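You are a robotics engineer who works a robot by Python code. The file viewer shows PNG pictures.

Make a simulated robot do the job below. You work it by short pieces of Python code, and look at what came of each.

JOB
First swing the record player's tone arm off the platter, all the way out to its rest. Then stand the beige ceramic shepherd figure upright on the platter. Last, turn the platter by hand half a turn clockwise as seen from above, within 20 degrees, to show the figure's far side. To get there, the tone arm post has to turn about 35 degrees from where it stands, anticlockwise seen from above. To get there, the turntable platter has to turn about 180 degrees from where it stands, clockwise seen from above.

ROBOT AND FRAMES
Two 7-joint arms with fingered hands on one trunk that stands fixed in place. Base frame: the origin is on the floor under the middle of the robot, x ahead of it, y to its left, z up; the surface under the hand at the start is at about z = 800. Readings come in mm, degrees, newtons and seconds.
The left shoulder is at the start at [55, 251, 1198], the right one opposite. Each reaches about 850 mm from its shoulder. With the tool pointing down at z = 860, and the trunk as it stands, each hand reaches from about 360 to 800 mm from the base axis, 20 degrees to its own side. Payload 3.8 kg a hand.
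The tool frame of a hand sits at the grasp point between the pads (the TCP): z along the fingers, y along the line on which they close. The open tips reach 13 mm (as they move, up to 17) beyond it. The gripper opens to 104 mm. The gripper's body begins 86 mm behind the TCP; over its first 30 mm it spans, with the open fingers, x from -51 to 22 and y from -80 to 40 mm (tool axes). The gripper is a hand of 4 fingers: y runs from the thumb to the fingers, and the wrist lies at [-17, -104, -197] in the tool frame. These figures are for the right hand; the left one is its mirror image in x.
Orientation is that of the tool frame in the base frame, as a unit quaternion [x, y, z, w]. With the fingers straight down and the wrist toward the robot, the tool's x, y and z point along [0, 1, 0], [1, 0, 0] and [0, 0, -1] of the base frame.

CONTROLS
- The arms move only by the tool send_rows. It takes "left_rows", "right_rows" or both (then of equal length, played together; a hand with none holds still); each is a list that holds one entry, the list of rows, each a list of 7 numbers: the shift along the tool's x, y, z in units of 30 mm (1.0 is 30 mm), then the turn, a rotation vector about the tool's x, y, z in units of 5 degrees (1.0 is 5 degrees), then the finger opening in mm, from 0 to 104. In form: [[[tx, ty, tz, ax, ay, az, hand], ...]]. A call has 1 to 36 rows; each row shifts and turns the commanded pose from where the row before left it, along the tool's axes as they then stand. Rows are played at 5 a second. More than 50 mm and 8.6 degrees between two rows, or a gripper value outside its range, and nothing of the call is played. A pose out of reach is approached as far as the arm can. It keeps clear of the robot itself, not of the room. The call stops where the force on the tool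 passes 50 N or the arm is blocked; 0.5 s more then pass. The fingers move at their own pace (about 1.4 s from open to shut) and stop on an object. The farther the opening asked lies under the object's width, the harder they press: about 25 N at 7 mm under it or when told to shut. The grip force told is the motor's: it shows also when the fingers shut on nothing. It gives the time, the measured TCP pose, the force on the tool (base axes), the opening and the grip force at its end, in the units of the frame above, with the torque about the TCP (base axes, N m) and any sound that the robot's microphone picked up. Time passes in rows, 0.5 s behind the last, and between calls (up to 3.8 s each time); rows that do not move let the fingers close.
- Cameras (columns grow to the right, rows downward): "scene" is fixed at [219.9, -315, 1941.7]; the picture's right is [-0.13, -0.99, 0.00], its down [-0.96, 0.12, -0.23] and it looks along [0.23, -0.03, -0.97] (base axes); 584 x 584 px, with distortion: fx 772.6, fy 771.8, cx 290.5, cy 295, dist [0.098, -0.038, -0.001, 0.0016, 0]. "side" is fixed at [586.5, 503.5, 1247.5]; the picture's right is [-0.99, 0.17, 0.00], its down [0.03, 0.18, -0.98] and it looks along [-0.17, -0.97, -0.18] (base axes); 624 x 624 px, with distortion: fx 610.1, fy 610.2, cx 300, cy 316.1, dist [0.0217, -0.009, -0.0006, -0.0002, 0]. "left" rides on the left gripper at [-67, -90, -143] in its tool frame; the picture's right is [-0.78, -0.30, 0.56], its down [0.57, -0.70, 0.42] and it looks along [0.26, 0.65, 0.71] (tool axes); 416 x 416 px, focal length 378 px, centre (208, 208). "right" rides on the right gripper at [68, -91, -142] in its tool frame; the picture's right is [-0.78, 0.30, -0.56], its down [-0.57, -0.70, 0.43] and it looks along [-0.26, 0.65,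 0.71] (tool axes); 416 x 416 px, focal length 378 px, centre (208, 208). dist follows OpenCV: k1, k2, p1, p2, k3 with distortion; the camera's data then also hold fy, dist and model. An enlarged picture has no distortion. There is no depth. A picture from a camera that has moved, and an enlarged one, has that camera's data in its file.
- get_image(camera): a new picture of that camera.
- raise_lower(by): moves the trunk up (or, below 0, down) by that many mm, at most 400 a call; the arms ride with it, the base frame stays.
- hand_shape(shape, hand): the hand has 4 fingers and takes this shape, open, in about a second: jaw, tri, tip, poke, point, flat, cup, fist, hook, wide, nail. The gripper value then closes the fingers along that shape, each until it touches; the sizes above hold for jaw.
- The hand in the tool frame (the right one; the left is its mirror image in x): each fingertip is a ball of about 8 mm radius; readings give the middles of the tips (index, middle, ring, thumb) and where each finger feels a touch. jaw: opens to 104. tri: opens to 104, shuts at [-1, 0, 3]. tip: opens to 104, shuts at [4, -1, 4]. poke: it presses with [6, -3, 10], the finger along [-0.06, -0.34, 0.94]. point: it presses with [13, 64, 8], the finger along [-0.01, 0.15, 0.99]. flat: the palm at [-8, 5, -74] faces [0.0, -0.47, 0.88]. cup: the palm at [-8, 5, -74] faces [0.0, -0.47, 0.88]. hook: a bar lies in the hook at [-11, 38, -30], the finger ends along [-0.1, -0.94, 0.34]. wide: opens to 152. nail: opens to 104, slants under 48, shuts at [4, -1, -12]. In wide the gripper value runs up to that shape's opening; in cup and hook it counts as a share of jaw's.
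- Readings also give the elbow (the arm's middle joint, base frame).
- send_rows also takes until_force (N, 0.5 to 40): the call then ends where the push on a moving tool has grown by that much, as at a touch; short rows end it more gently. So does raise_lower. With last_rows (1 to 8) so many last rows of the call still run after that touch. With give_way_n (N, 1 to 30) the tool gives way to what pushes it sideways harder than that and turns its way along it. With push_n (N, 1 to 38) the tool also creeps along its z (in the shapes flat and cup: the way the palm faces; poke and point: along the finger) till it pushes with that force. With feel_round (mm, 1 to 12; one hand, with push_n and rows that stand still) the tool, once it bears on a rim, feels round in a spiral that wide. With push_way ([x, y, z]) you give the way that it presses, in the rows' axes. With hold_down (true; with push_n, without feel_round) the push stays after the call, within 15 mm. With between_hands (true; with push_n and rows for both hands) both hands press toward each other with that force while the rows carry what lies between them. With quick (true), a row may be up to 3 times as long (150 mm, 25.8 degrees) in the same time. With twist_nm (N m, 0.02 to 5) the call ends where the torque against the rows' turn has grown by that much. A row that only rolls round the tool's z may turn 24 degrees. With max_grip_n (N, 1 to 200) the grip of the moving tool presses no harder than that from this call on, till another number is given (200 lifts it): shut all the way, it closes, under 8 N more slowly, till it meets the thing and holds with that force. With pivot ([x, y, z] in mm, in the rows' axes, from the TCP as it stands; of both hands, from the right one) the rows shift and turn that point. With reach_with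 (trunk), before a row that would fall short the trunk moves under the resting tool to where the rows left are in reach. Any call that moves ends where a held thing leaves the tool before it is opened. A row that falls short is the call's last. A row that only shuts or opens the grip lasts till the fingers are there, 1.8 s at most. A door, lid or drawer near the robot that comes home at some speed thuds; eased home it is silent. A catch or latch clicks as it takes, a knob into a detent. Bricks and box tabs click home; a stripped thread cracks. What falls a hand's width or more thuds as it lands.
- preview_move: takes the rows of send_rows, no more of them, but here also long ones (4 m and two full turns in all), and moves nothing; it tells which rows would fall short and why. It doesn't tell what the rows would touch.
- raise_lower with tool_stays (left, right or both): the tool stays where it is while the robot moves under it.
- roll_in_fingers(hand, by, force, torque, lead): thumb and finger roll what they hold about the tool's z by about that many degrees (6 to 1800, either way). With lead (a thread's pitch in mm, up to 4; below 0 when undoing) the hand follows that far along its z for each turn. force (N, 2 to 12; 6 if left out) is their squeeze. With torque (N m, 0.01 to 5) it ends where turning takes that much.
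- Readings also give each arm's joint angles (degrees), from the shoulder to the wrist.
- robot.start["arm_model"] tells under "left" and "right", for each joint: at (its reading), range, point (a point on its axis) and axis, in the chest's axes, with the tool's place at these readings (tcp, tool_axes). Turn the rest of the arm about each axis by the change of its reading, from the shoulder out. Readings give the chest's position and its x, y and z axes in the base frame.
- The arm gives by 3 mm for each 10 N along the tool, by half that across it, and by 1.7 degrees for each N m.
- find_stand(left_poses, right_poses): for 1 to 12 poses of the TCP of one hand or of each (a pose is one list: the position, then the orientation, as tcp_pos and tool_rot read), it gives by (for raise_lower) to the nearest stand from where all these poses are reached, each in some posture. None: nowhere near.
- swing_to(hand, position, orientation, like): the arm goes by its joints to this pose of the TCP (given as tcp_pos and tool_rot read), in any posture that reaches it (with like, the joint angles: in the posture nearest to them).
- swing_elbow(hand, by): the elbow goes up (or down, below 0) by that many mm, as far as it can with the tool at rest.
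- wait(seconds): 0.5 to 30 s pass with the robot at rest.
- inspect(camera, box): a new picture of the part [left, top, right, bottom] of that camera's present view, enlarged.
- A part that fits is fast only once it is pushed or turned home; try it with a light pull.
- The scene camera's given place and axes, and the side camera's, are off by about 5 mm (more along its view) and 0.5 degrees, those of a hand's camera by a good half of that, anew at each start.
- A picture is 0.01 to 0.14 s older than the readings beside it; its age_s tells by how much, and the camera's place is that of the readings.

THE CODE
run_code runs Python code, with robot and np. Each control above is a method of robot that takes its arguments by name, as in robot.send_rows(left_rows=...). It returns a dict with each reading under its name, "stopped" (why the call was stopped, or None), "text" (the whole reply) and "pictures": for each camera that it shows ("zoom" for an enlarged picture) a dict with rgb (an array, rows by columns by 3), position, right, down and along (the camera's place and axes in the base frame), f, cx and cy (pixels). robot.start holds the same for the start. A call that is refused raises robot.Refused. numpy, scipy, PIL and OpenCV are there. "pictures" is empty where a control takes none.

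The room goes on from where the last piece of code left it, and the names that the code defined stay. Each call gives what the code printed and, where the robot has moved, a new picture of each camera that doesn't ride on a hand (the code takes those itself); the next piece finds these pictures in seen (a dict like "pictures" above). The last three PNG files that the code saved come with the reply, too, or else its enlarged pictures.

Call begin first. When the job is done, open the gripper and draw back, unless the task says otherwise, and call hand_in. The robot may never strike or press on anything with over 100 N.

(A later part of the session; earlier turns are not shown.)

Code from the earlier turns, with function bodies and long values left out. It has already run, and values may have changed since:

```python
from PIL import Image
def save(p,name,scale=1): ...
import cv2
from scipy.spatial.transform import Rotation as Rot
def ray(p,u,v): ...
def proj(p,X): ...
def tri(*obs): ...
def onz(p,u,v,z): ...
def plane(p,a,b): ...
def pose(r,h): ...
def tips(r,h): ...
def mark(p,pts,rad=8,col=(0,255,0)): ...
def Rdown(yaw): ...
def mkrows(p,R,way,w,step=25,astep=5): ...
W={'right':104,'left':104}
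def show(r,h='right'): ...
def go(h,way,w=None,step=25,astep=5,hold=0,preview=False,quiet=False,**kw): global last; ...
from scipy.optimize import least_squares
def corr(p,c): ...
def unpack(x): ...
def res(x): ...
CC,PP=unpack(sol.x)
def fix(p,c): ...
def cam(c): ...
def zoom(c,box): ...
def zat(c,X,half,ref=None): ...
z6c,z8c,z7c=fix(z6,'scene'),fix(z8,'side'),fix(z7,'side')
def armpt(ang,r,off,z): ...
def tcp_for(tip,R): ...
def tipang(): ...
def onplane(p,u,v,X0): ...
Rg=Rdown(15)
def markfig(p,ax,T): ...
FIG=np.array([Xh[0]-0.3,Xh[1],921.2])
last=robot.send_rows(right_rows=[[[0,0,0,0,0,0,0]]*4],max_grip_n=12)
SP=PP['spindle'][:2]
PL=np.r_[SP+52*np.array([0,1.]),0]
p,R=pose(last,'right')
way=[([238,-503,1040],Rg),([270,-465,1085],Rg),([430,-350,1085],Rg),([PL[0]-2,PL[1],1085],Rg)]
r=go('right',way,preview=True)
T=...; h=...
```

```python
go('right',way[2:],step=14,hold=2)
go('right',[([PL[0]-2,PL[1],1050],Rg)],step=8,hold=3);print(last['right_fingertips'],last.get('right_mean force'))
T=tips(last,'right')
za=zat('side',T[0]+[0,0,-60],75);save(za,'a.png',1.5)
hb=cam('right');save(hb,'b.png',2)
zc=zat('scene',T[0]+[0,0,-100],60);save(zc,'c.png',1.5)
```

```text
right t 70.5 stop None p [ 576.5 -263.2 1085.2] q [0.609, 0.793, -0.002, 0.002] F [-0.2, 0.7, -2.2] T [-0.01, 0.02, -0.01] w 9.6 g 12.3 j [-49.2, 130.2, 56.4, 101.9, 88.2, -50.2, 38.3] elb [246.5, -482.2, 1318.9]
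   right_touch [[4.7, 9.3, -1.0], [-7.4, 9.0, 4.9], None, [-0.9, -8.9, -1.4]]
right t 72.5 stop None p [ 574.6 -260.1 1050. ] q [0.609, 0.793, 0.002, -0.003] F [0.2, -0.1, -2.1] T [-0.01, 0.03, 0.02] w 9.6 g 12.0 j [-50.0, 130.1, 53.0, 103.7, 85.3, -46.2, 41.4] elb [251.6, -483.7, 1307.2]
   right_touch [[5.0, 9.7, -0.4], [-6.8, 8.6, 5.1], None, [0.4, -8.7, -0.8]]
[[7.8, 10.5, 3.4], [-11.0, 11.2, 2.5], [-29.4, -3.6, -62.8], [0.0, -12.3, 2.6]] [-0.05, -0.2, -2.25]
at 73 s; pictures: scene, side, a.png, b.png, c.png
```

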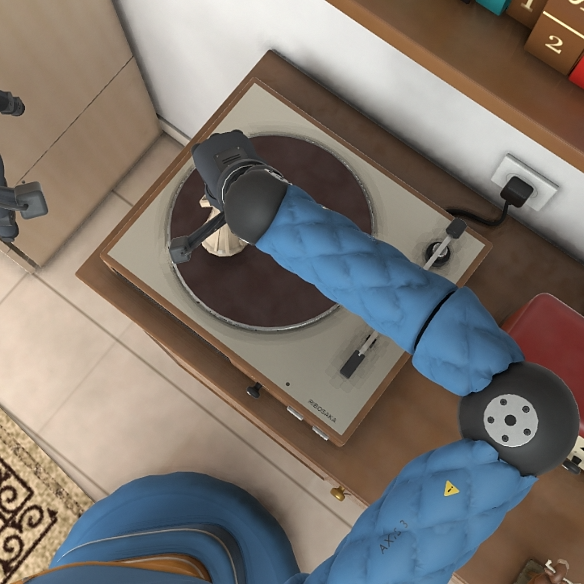

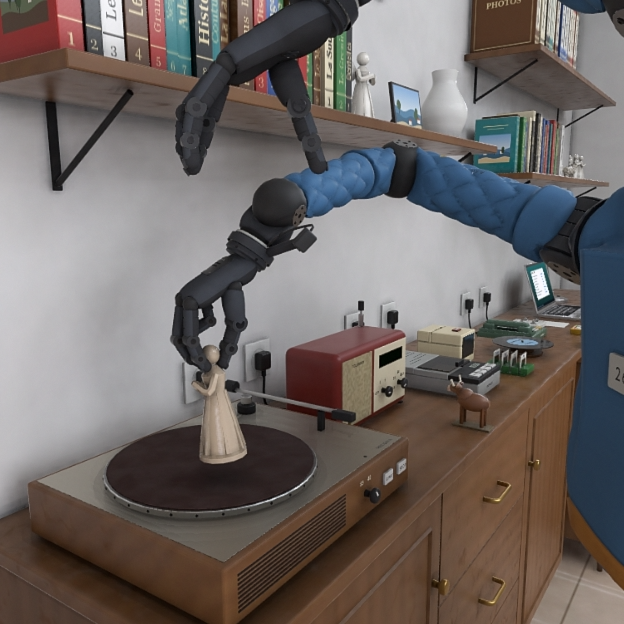

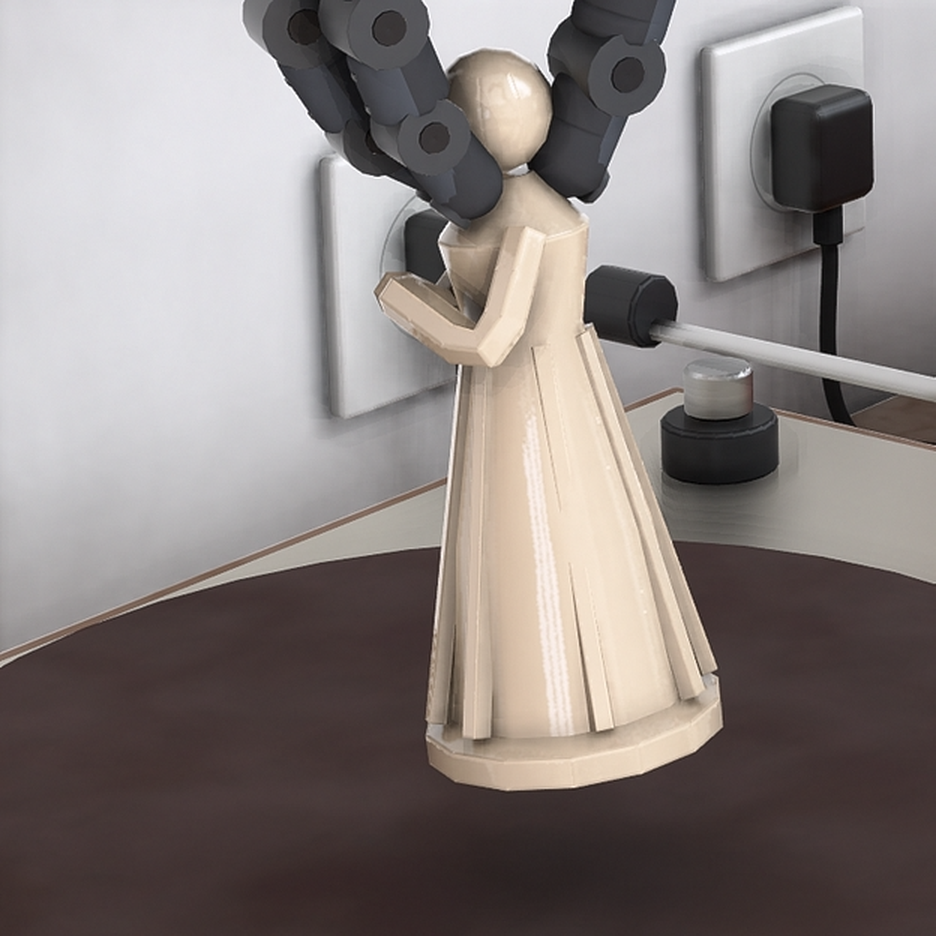

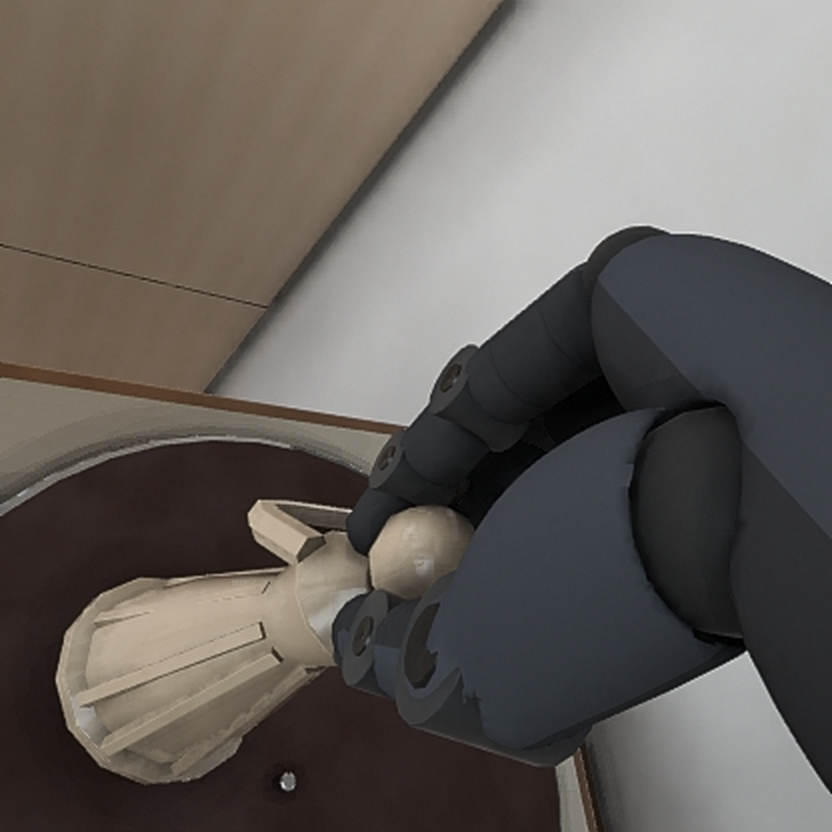

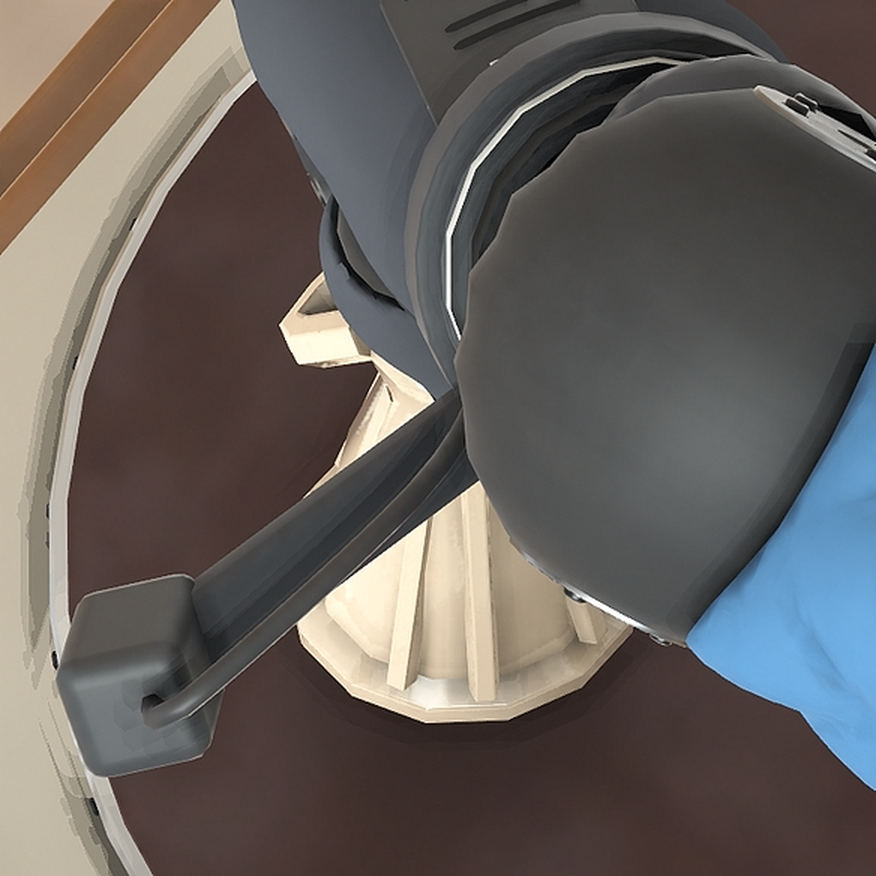

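```python
Hc,e1=tri((za,499/1.5,103/1.5),(hb,421/2,560/2));print('head',Hc,e1)
# fit the foot's rim (radius 31.7, 9 thick) to outline points
def footfit(obs,Hc,B0):
    def f(B):
        ax=Hc-B;L=np.linalg.norm(ax);ax=ax/L;e1=np.cross(ax,[0,1,0]);e1/=np.linalg.norm(e1);e2=np.cross(ax,e1)
        th=np.linspace(0,2*np.pi,360);o=[]
        ring=np.outer(np.cos(th),e1)*31.4+np.outer(np.sin(th),e2)*31.4
        P=np.vstack([B+ring,B+ring+8*ax])
        for p,uvs in obs:
            uv=np.array([proj(p,X) for X in P],np.float32);hull=cv2.convexHull(uv);sc=((B-p['position'])@p['along'])/p['f']
            o+=[cv2.pointPolygonTest(hull,(float(u),float(v)),True)*sc for u,v in uvs]
        o.append((L-136.5)*0.5);return np.array(o)
    s=least_squares(f,B0,diff_step=5e-4);return s.x,np.round(s.fun,1)
B,e=footfit([(za,np.array([(427,750),(455,782),(508,791),(580,788),(648,772),(702,749),(722,720),(720,690)])/1.5),
 (hb,np.array([(55,682),(64,628),(100,591),(67,735),(108,772),(160,784),(205,775)])/2),
 (zc,np.array([(298,635),(352,697),(425,722),(508,720),(582,688),(632,630)])/1.5)],Hc,np.array([562,-258,925.]))
print('foot',B,e);ax=(Hc-B)/np.linalg.norm(Hc-B);print(np.round(ax,3).tolist(),np.degrees(np.arccos(ax[2])))
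```

```text
head [ 574.9 -261.2 1061.2] [0.7, 0.7]
foot [ 563.  -249.7  926.5] [ 0.1  0.4 -0.  -0.4 -0.4 -0.4  1.   0.9  0.4 -2.2 -2.5  0.5  1.  -1.2
 -3.4 -1.8 -0.8  0.8  0.9 -0.5 -2.2 -0.4]
[0.088, -0.084, 0.993] 6.991905645178973
at 73 s; pictures: none, as the robot has not moved
```

```python
from scipy.optimize import minimize
def footfit(obs,Hc,B0):
    def f(x):
        B=x[:3];r=x[3];ax=Hc-B;L=np.linalg.norm(ax);ax=ax/L;e1=np.cross(ax,[0,1,0]);e1/=np.linalg.norm(e1);e2=np.cross(ax,e1)
        th=np.linspace(0,2*np.pi,60);o=[]
        ring=np.outer(np.cos(th),e1)*r+np.outer(np.sin(th),e2)*r
        P=np.vstack([B+ring,B+ring+8*ax])
        for p,uvs in obs:
            uv=np.array([proj(p,X) for X in P],np.float32);hull=cv2.convexHull(uv);sc=((B-p['position'])@p['along'])/p['f']
            o+=[cv2.pointPolygonTest(hull,(float(u),float(v)),True)*sc for u,v in uvs]
        return np.array(o)
    x0=np.r_[B0,32.]
    s=minimize(lambda x:(f(x)**2).sum(),x0,method='Nelder-Mead',options=dict(initial_simplex=np.vstack([x0,x0+np.eye(4)*2]),xatol=.05,fatol=.05));return s.x,np.round(f(s.x),1)
x,e=footfit([(za,np.array([(427,750),(455,782),(508,791),(580,788),(648,772),(702,749),(722,720),(720,690)])/1.5),
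 (hb,np.array([(55,682),(64,628),(100,591),(67,735),(108,772),(160,784),(205,775)])/2),
 (zc,np.array([(298,635),(352,697),(425,722),(508,720),(582,688),(632,630)])/1.5)],Hc,B)
B=x[:3];print('foot',x,e);ax=(Hc-B)/np.linalg.norm(Hc-B);print(np.round(ax,3).tolist(),np.degrees(np.arccos(ax[2])),np.linalg.norm(Hc-B))
k=np.cross(ax,[0,0,1]);dR=Rot.from_rotvec(k/np.linalg.norm(k)*np.arccos(ax[2]))
p,R=pose(last,'right');Rpl=dR*R
go('right',[([PL[0]-1,PL[1],1042],Rpl)],step=3,astep=1,hold=3);print(last['right_fingertips'],last.get('right_mean force'))
T=tips(last,'right')
za=zat('side',T[0]+[0,0,-60],75);save(za,'a.png',1.5)
hb=cam('right');save(hb,'b.png',2)
zc=zat('scene',T[0]+[0,0,-100],60);save(zc,'c.png',1.5)
```

```text
foot [ 564.  -250.   927.    32.7] [ 2.5  0.7 -0.1 -0.7 -0.6 -0.7  1.   1.2  0.7 -1.6 -1.2  0.6  1.3 -0.4
 -2.2 -1.1 -0.5  0.9  0.9 -0.  -1.3]
[0.08, -0.083, 0.993] 6.6180742557855785 135.0738444854951
right t 74.6 stop None p [ 575.7 -262.9 1041.7] q [0.607, 0.793, -0.007, 0.054] F [0.6, 0.7, -2.9] T [-0.01, -0.02, -0.01] w 9.5 g 11.4 j [-49.4, 130.8, 50.9, 107.8, 73.3, -46.2, 49.7] elb [252.4, -482.9, 1309.9]
   right_touch [[5.2, 10.7, 0.6], [-6.6, 9.2, 4.6], None, [-0.1, -9.0, -0.8]]
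[[7.8, 10.5, 3.4], [-11.0, 11.2, 2.5], [-29.4, -3.6, -62.8], [0.0, -12.3, 2.6]] [-0.1, -0.08, -1.71]
at 75 s; pictures: scene, side, a.png, b.png, c.png
```

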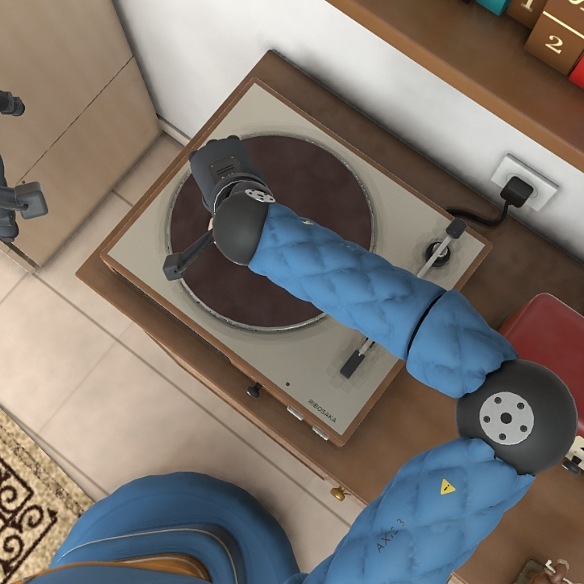

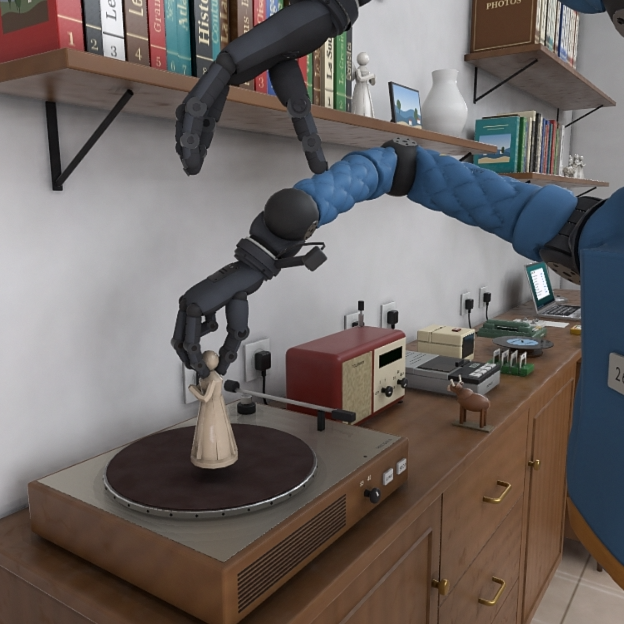

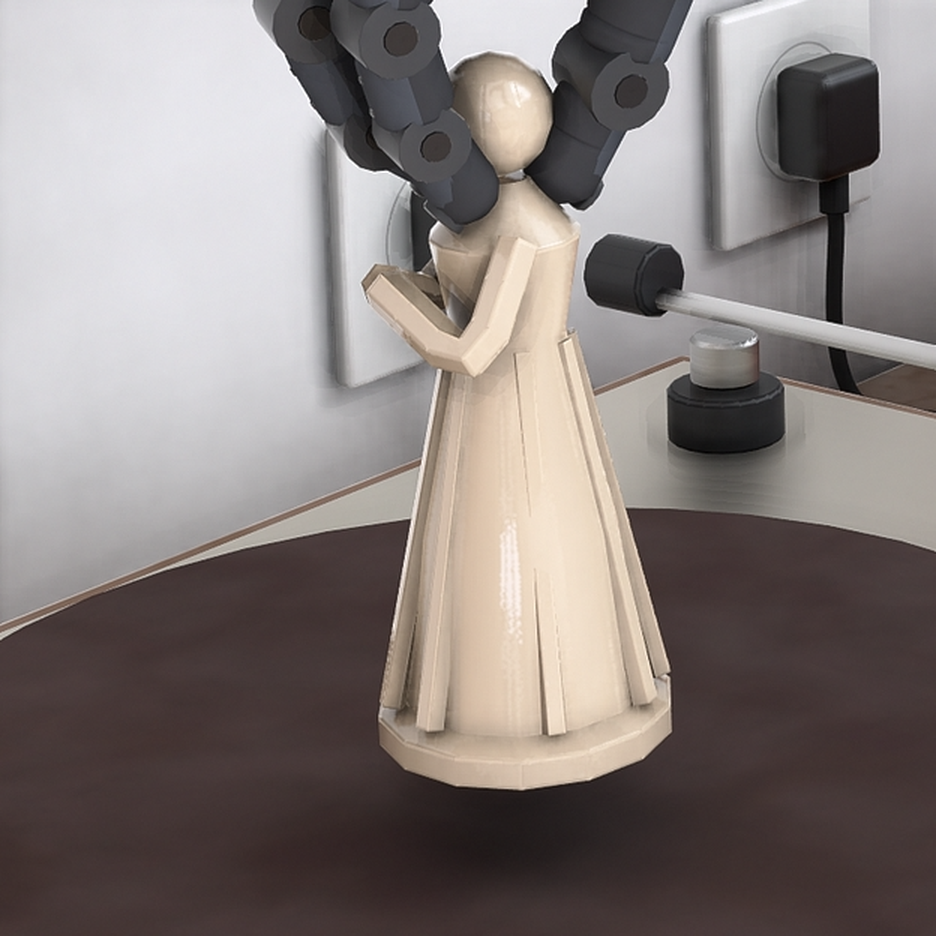

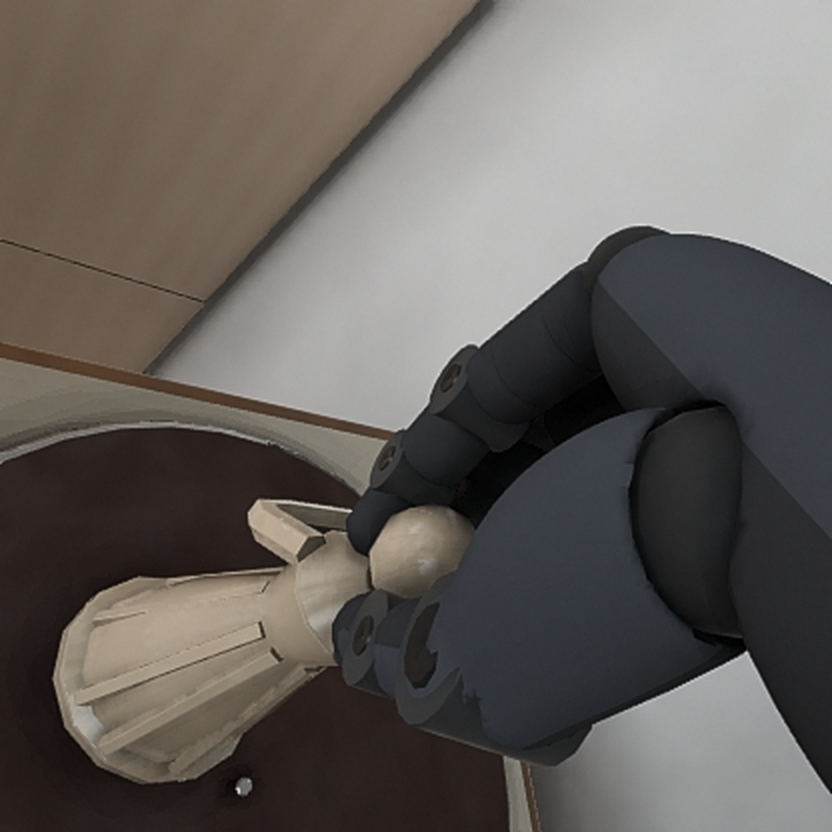

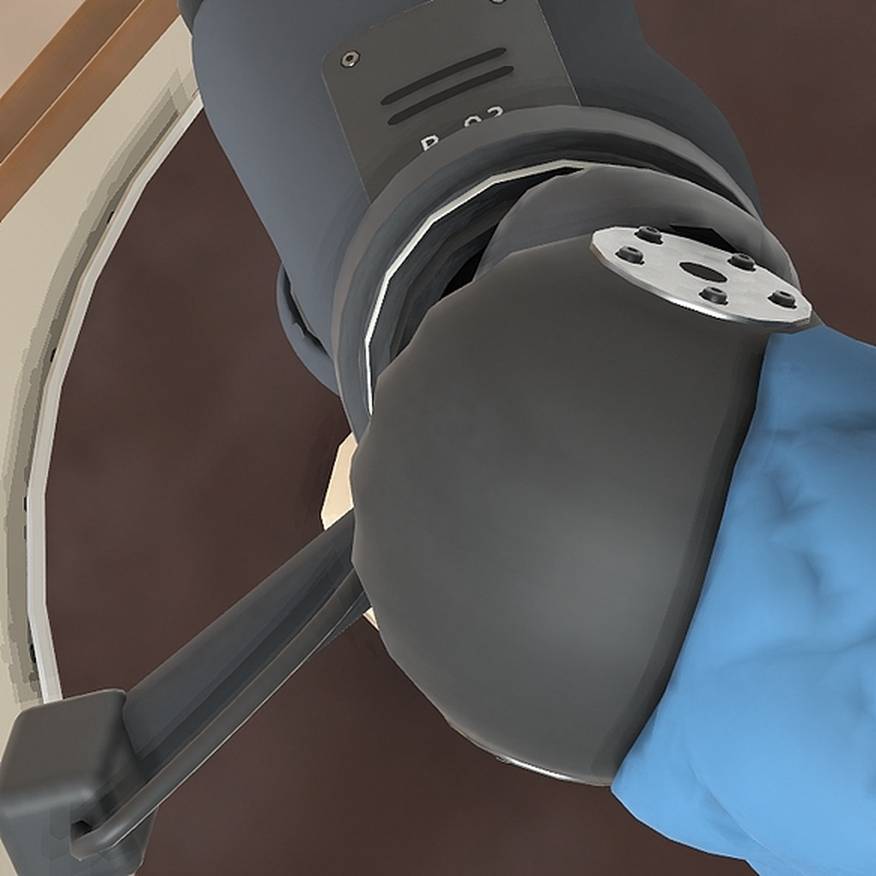

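```python
go('right',[([PL[0]-1,PL[1],1028],Rpl)],step=4,hold=2,until_force=2.5)
if not last['stopped']:
    go('right',[([PL[0]-1,PL[1],1011],Rpl)],step=0.8,until_force=2.2)
last=robot.wait(seconds=0.8);show(last);print(last.get('right_mean force'))
T=tips(last,'right')
za=zat('side',T[0]+[0,0,-60],75);save(za,'a.png',1.5)
hb=cam('right');save(hb,'b.png',2)
```

```text
right t 76.0 stop None p [ 576.1 -263.1 1027.4] q [0.607, 0.793, -0.007, 0.054] F [0.1, -0.8, -3.2] T [0.02, -0.01, -0.04] w 10.5 g 12.4 j [-50.8, 131.0, 50.2, 108.1, 70.8, -45.2, 51.8] elb [253.9, -475.5, 1304.0]
   right_touch [[4.3, 8.8, -0.1], [-8.1, 7.6, 3.8], None, [0.2, -8.8, -0.8]]
right t 79.3 stop stopped in row 14 (right hand): the force on the tool changed by as much as was asked; the commanded pose now lies on the row's line, as far along as the tool got p [ 576.2 -263.1 1018.1] q [0.611, 0.79, -0.007, 0.054] F [0.7, -0.1, -0.5] T [-0.04, -0.03, 0.01] w 10.7 g 12.2 j [-51.8, 131.3, 49.8, 108.2, 68.9, -44.7, 53.8] elb [258.6, -478.3, 1302.7]
   right_touch [[4.7, 9.0, -0.1], [-7.2, 7.8, 4.3], None, [1.4, -9.1, -0.9]]
right t 80.1 stop None p [ 576.2 -263.1 1018.1] q [0.611, 0.79, -0.007, 0.054] F [-0.5, -0.5, -1.7] T [0.0, 0.0, -0.01] w 10.8 g 11.5 j [-51.8, 131.3, 49.8, 108.2, 68.8, -44.7, 53.8] elb [258.6, -478.3, 1302.7]
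   right_touch [[4.9, 10.1, -0.4], [-7.0, 9.0, 5.1], None, [0.5, -9.1, -1.6]]
[-0.05, 0.14, -0.44]
at 80 s; pictures: scene, side, a.png, b.png
```

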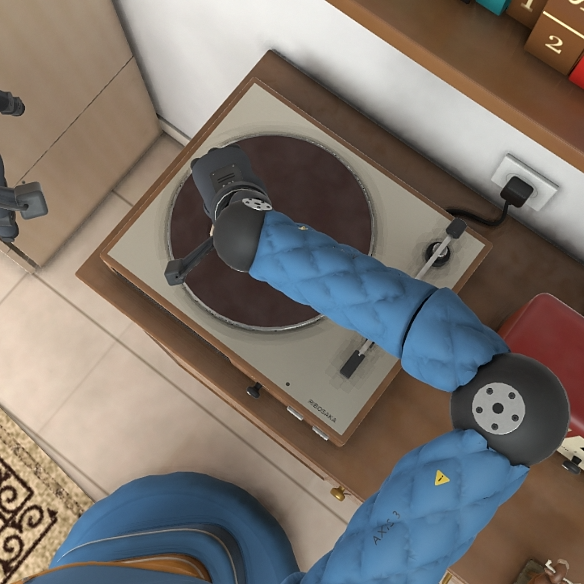

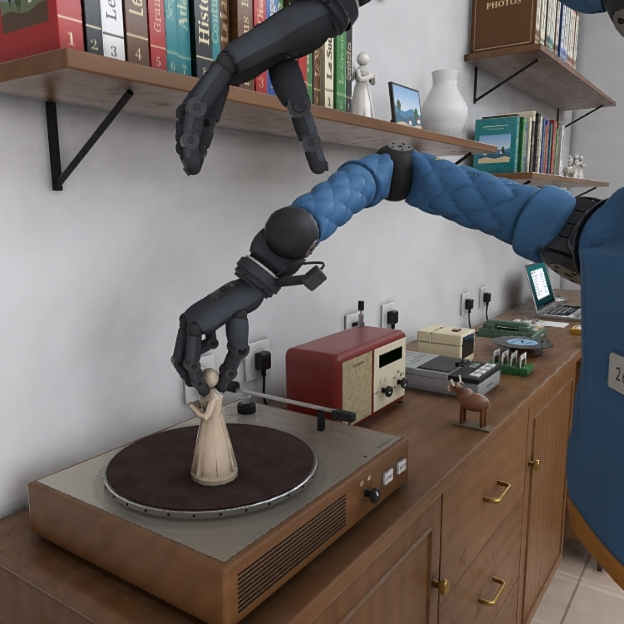

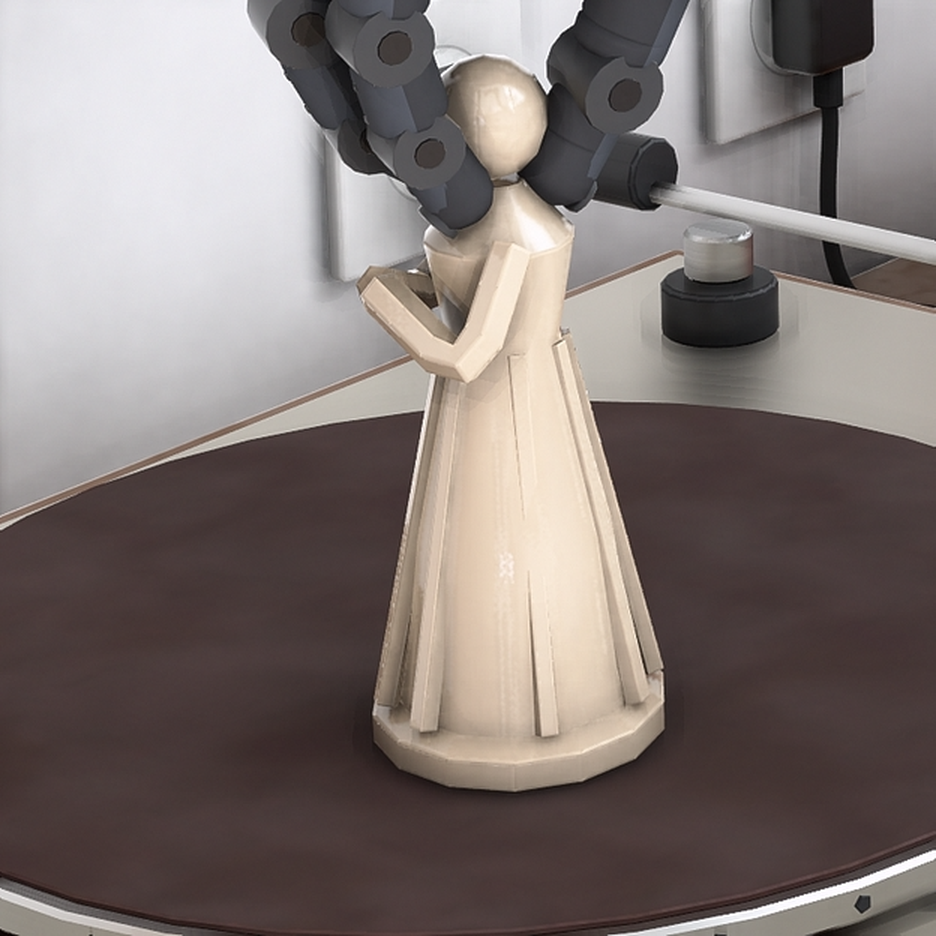

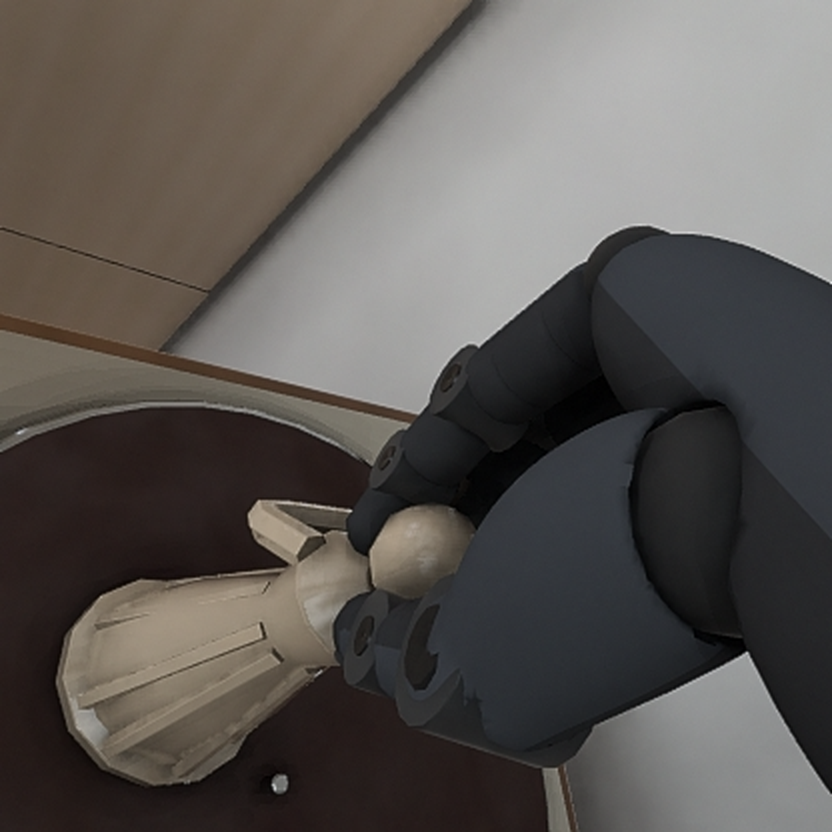

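```python
last=robot.send_rows(right_rows=[[[0,0,0,0,0,0,w] for w in (0,0)]],max_grip_n=4)
last=robot.send_rows(right_rows=[[[0,0,0,0,0,0,w] for w in (14,18,24,32,42,52,60,60)]]);W['right']=60;show(last)
T=tips(last,'right')
za=zat('side',T[0]+[-25,0,-60],75);save(za,'a.png',1.5)
hb=cam('right');save(hb,'b.png',2)
```

```text
right t 84.4 stop None p [ 576.1 -263.  1018.3] q [0.611, 0.79, -0.007, 0.054] F [-0.1, -0.5, -0.4] T [0.05, -0.02, 0.0] w 58.4 g 0.0 j [-51.8, 131.3, 49.8, 108.1, 68.9, -44.7, 53.7] elb [258.6, -478.3, 1302.7]
at 84 s; pictures: scene, side, a.png, b.png
```

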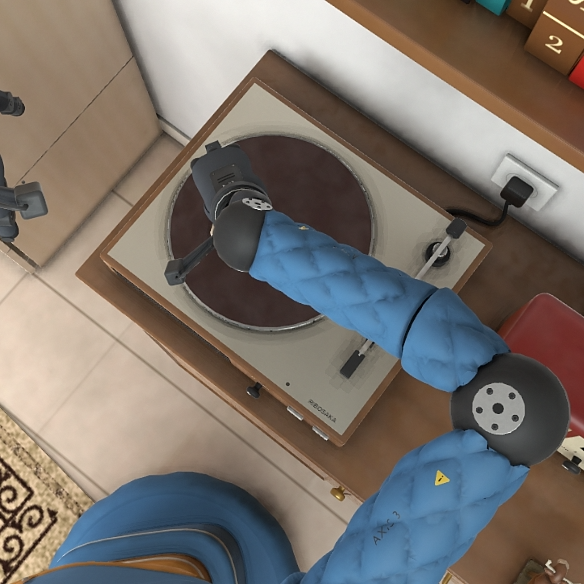

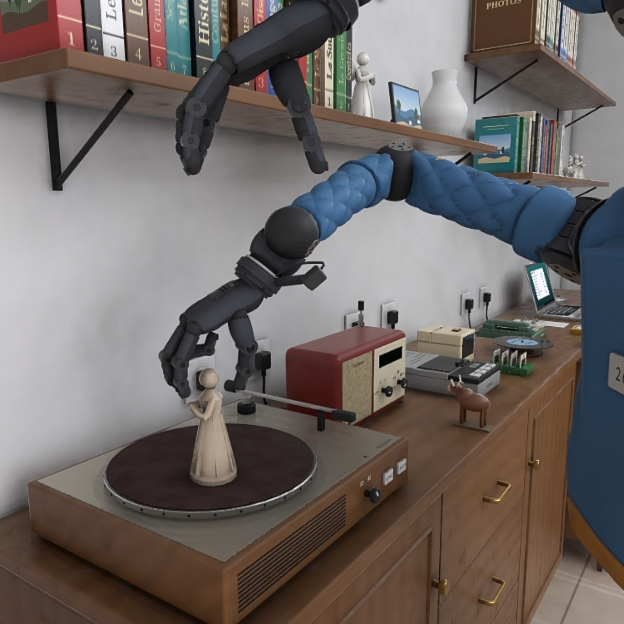

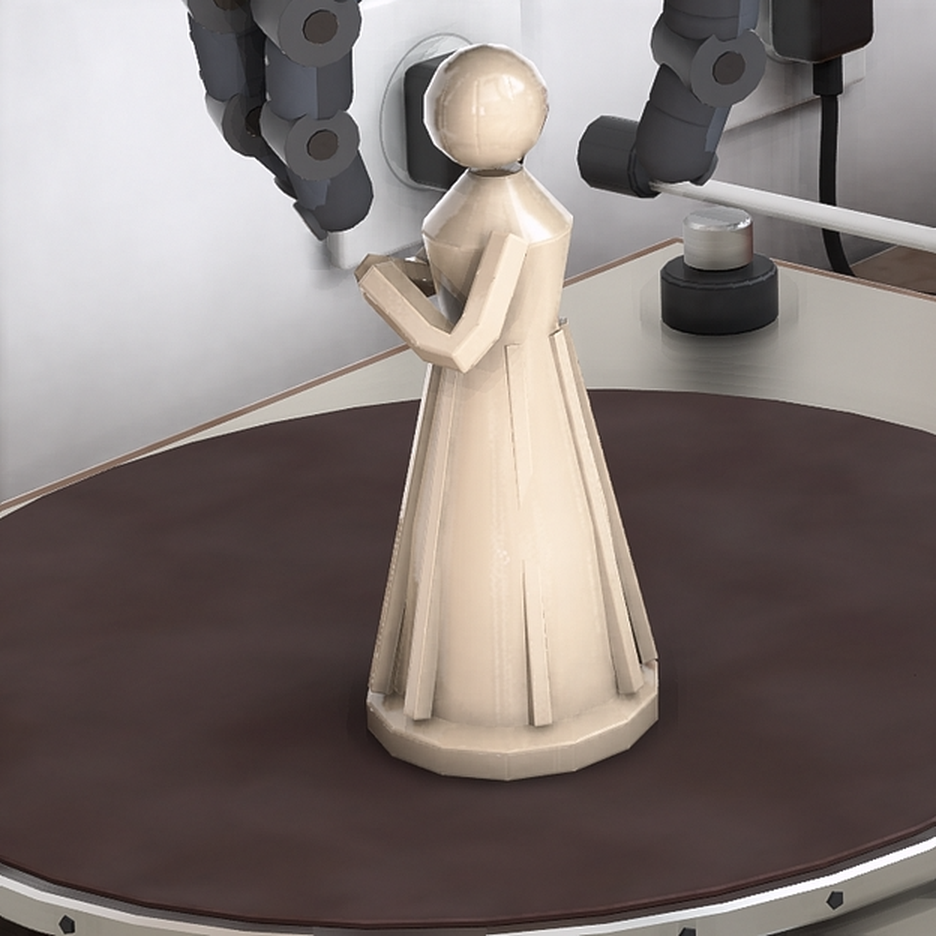

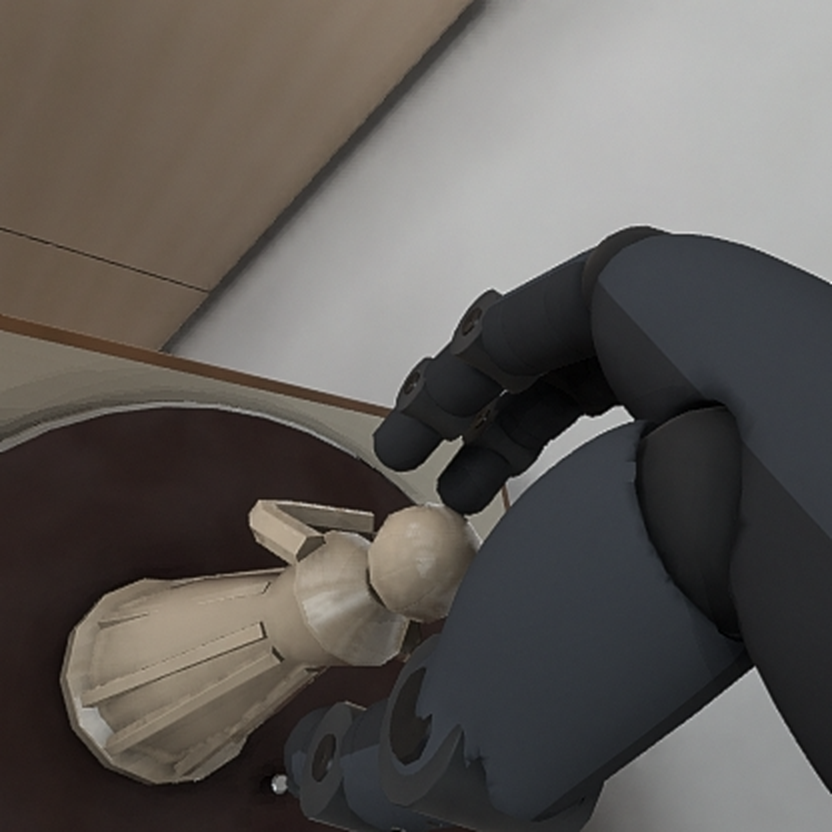

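```python
p,R=pose(last,'right')
go('right',[(p+[0,0,68],R)],step=10,hold=1)
go('right',[([430,-440,1085],Rdown(5))],step=20,hold=2)
last=robot.hand_shape(shape='poke',hand='right');W['right']=0
last=robot.send_rows(right_rows=[[[0,0,0,0,0,0,0]]*3],max_grip_n=200);show(last);print(last['right_fingertips'])
A0=zoom('scene',[155,115,390,350]);save(A0,'a.png',1.5)
B0=zoom('side',[90,360,330,600]);save(B0,'b.png',1.5)
C0=cam('right');save(C0,'c.png',2)
```

```text
right t 86.3 stop None p [ 575.  -263.6 1086.7] q [0.611, 0.79, -0.007, 0.054] F [-0.9, -0.1, 0.1] T [0.0, 0.0, 0.04] w 58.4 g 0.0 j [-44.2, 131.6, 51.6, 106.1, 81.0, -49.2, 45.1] elb [242.6, -475.8, 1327.3]
right t 89.2 stop None p [ 428.5 -437.2 1084.1] q [0.675, 0.738, 0.0, 0.001] F [0.5, 0.7, 0.5] T [-0.01, 0.01, 0.02] w 58.5 g 0.2 j [-23.4, 85.9, 48.8, 122.2, 81.6, -75.3, 25.0] elb [71.6, -575.2, 1183.5]
right t 91.6 stop None p [ 428.6 -437.3 1083.9] q [0.676, 0.737, -0.001, 0.001] F [-0.2, -0.1, -0.5] T [-0.01, -0.02, 0.01] w 0.0 g 0.2 j [-23.5, 86.0, 48.8, 122.2, 81.6, -75.3, 25.1] elb [74.3, -573.0, 1184.2]
[[7.6, -0.4, 2.9], [-10.0, -4.2, -44.8], [-29.9, -6.6, -53.6], [6.1, -4.1, -40.3]]
at 92 s; pictures: scene, side, a.png, b.png, c.png
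```

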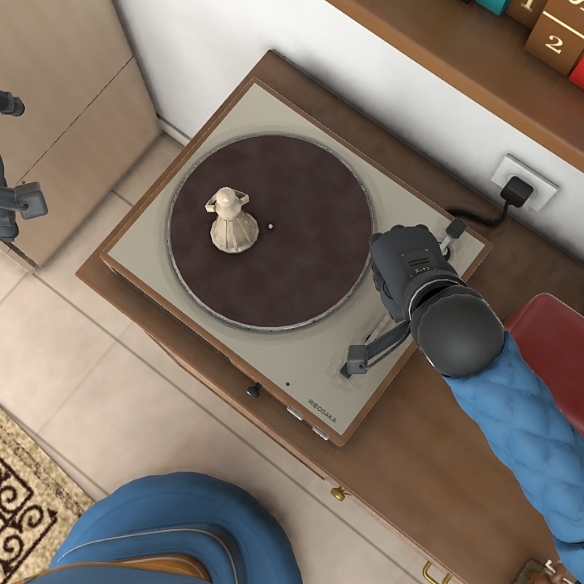

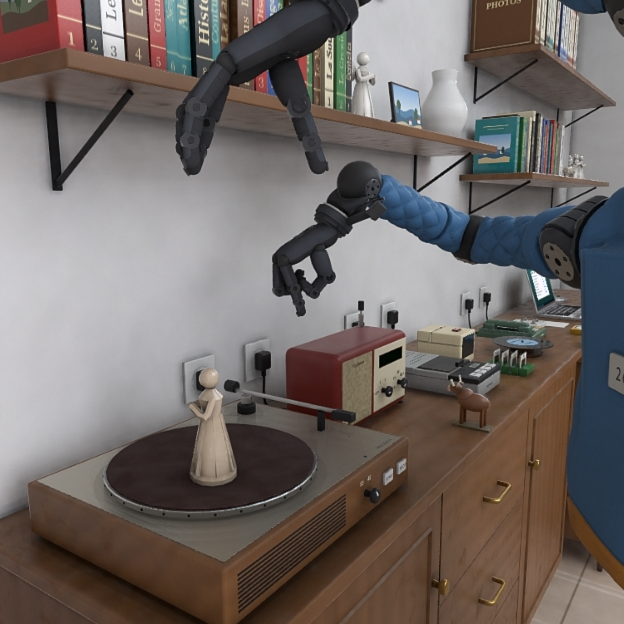

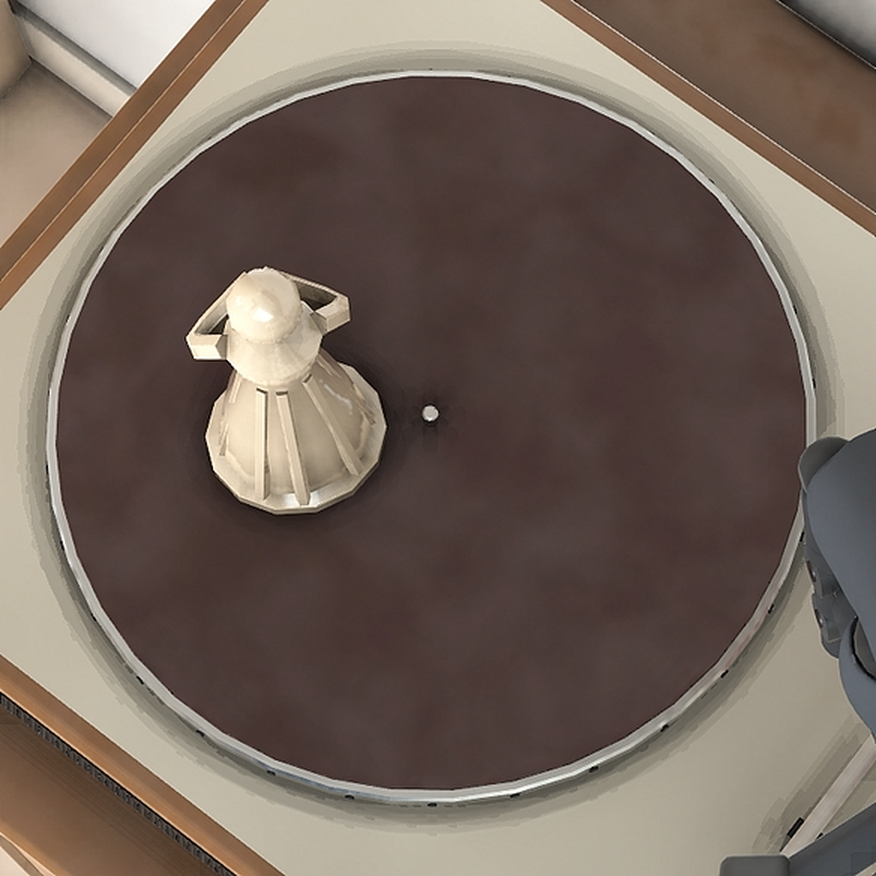

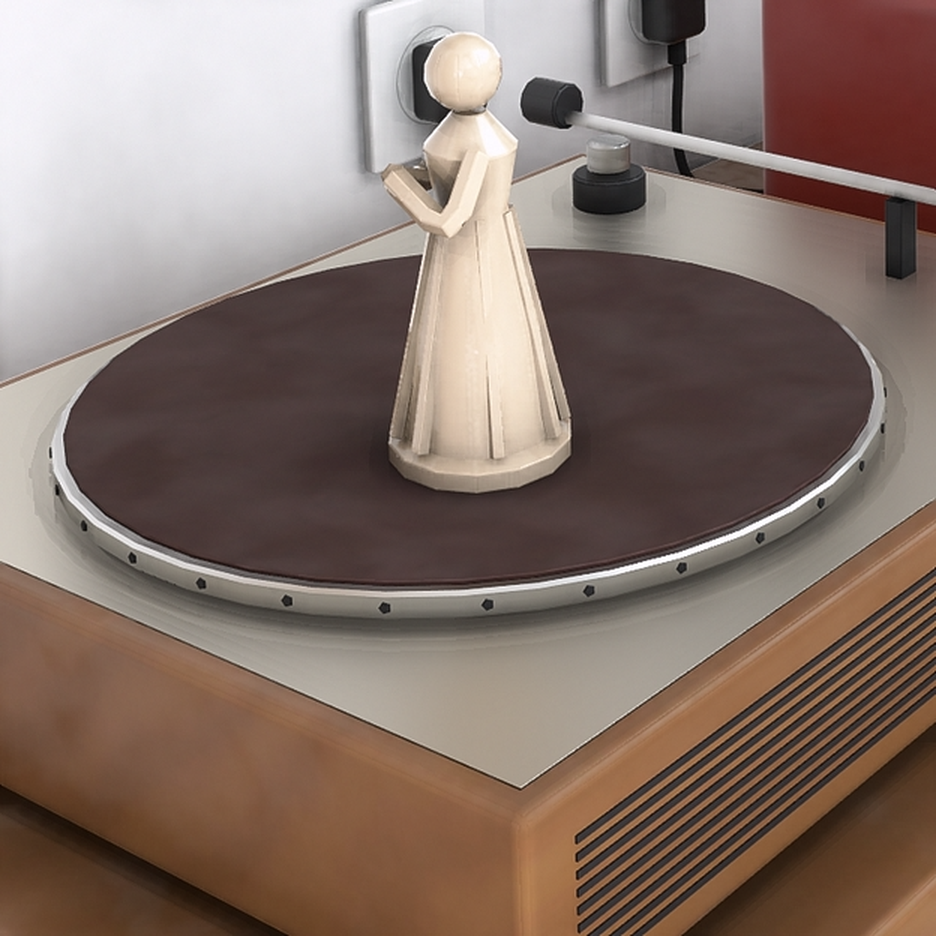

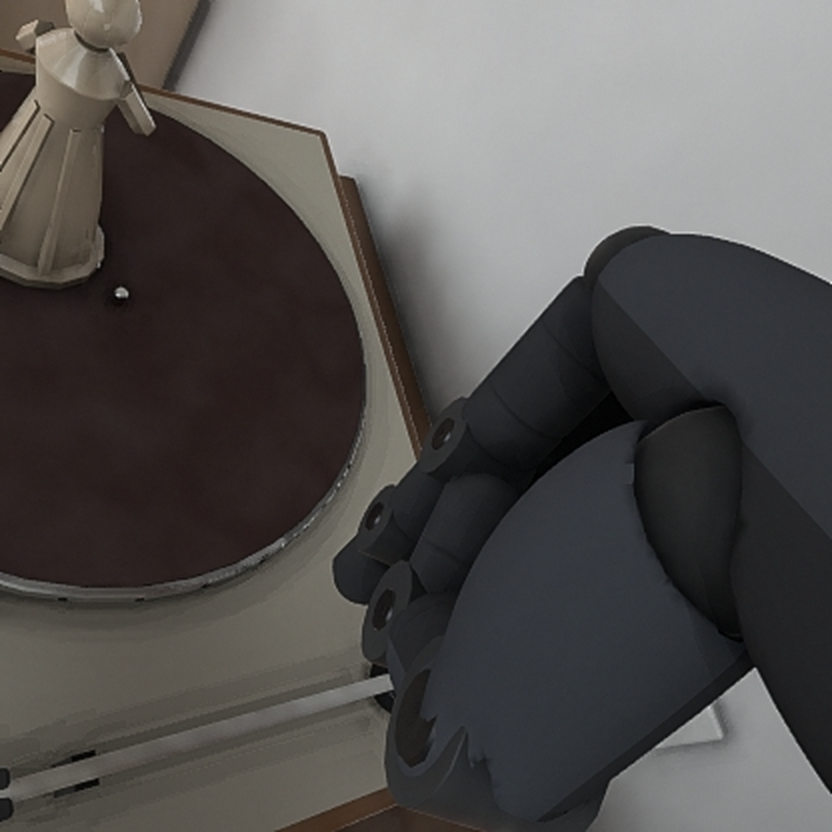

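```python
from scipy.ndimage import map_coordinates,gaussian_filter
ZM=895.
def projN(p,P):
    d=P-p['position'];z=d@p['along'];return p['f']*(d@p['right'])/z+p['cx'],p['f']*(d@p['down'])/z+p['cy']
def polar(p):
    th=np.radians(np.arange(0,360,0.5));rr=np.arange(20,130,2.)
    P=np.stack([SP[0]+np.outer(rr,np.cos(th)),SP[1]+np.outer(rr,np.sin(th)),np.full((len(rr),len(th)),ZM)],-1)
    u,v=projN(p,P);im=p['rgb'].astype(float)
    ch=np.stack([map_coordinates(gaussian_filter(im[...,c],1),[v,u],order=1) for c in range(3)],-1)
    m=(ch[...,0]>ch[...,1]*1.12)&(ch[...,0]<115)&(ch[...,0]>45)
    m=cv2.erode(m.astype(np.uint8),np.ones((7,15),np.uint8))>0
    g=np.log(ch[...,1]+1)
    def sm(a,s): return gaussian_filter(a*m,s,mode=['nearest','wrap'])/(gaussian_filter(m*1.,s,mode=['nearest','wrap'])+1e-6)
    return (sm(g,(1,2))-sm(g,(7,20)))*m,m
def platang(p,ref=None):
    a,ma=polar(ref if ref is not None else z6c);b,mb=polar(p);sc=[]
    for k in range(720):
        bb=np.roll(b,k,1);mm=ma&np.roll(mb,k,1);sc.append((a*bb)[mm].sum()/np.sqrt((a[mm]**2).sum()*(bb[mm]**2).sum()+1e-9))
    k=int(np.argmax(sc));return k*0.5,round(sc[k],2)   # degrees clockwise
print('now',platang(A0))
last=robot.wait(seconds=3)
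A1=zoom('scene',[155,115,390,350]);print('3 s later',platang(A1))
FH0,e=tri((A0,263/1.5,305/1.5),(B0,463/1.5,71/1.5));print('head',FH0,e,np.degrees(np.arctan2(*(FH0[:2]-SP)[::-1])),np.linalg.norm(FH0[:2]-SP))
rim=np.array([onz(z6c,u/1.5,v/1.5,ZM) for u,v in [(56,440),(806,430),(430,76),(430,789),(166,686),(700,178),(696,685),(170,172)]])
A=np.c_[2*rim[:,:2],np.ones(len(rim))];s=np.linalg.lstsq(A,(rim[:,:2]**2).sum(1),rcond=None)[0];print('mat',s[:2],np.sqrt(s[2]+s[0]**2+s[1]**2))
TIP=np.array([7.3,0,3.0]);RR=115;Rt=Rdown(10)
def plat(a,z,r=RR): return np.r_[SP+r*np.array([np.cos(np.radians(a)),np.sin(np.radians(a))]),z]
way=[(tcp_for(plat(262,1000),Rt),Rt),(tcp_for(plat(262,903),Rt),Rt)]+[(tcp_for(plat(a,903),Rt),Rt) for a in np.arange(252,80,-10)]
r=go('right',way,step=45,preview=True)
```

```text
now (3.5, np.float64(0.83))
3 s later (3.5, np.float64(0.82))
head [ 578.7 -262.4 1028.4] [0.6, 0.6] 87.83666765165749 51.86016915136504
mat [ 577.  -314.1] 143.4015829115996
every row is in reach
right fingertips at the last pose, as now bent (base frame): [[594.0, -202.0, 906.0], [593.0, -220.0, 954.0], [594.0, -239.0, 963.0], [590.0, -202.0, 949.0]]
at 95 s; pictures: scene, side, 128_zoom.png
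```

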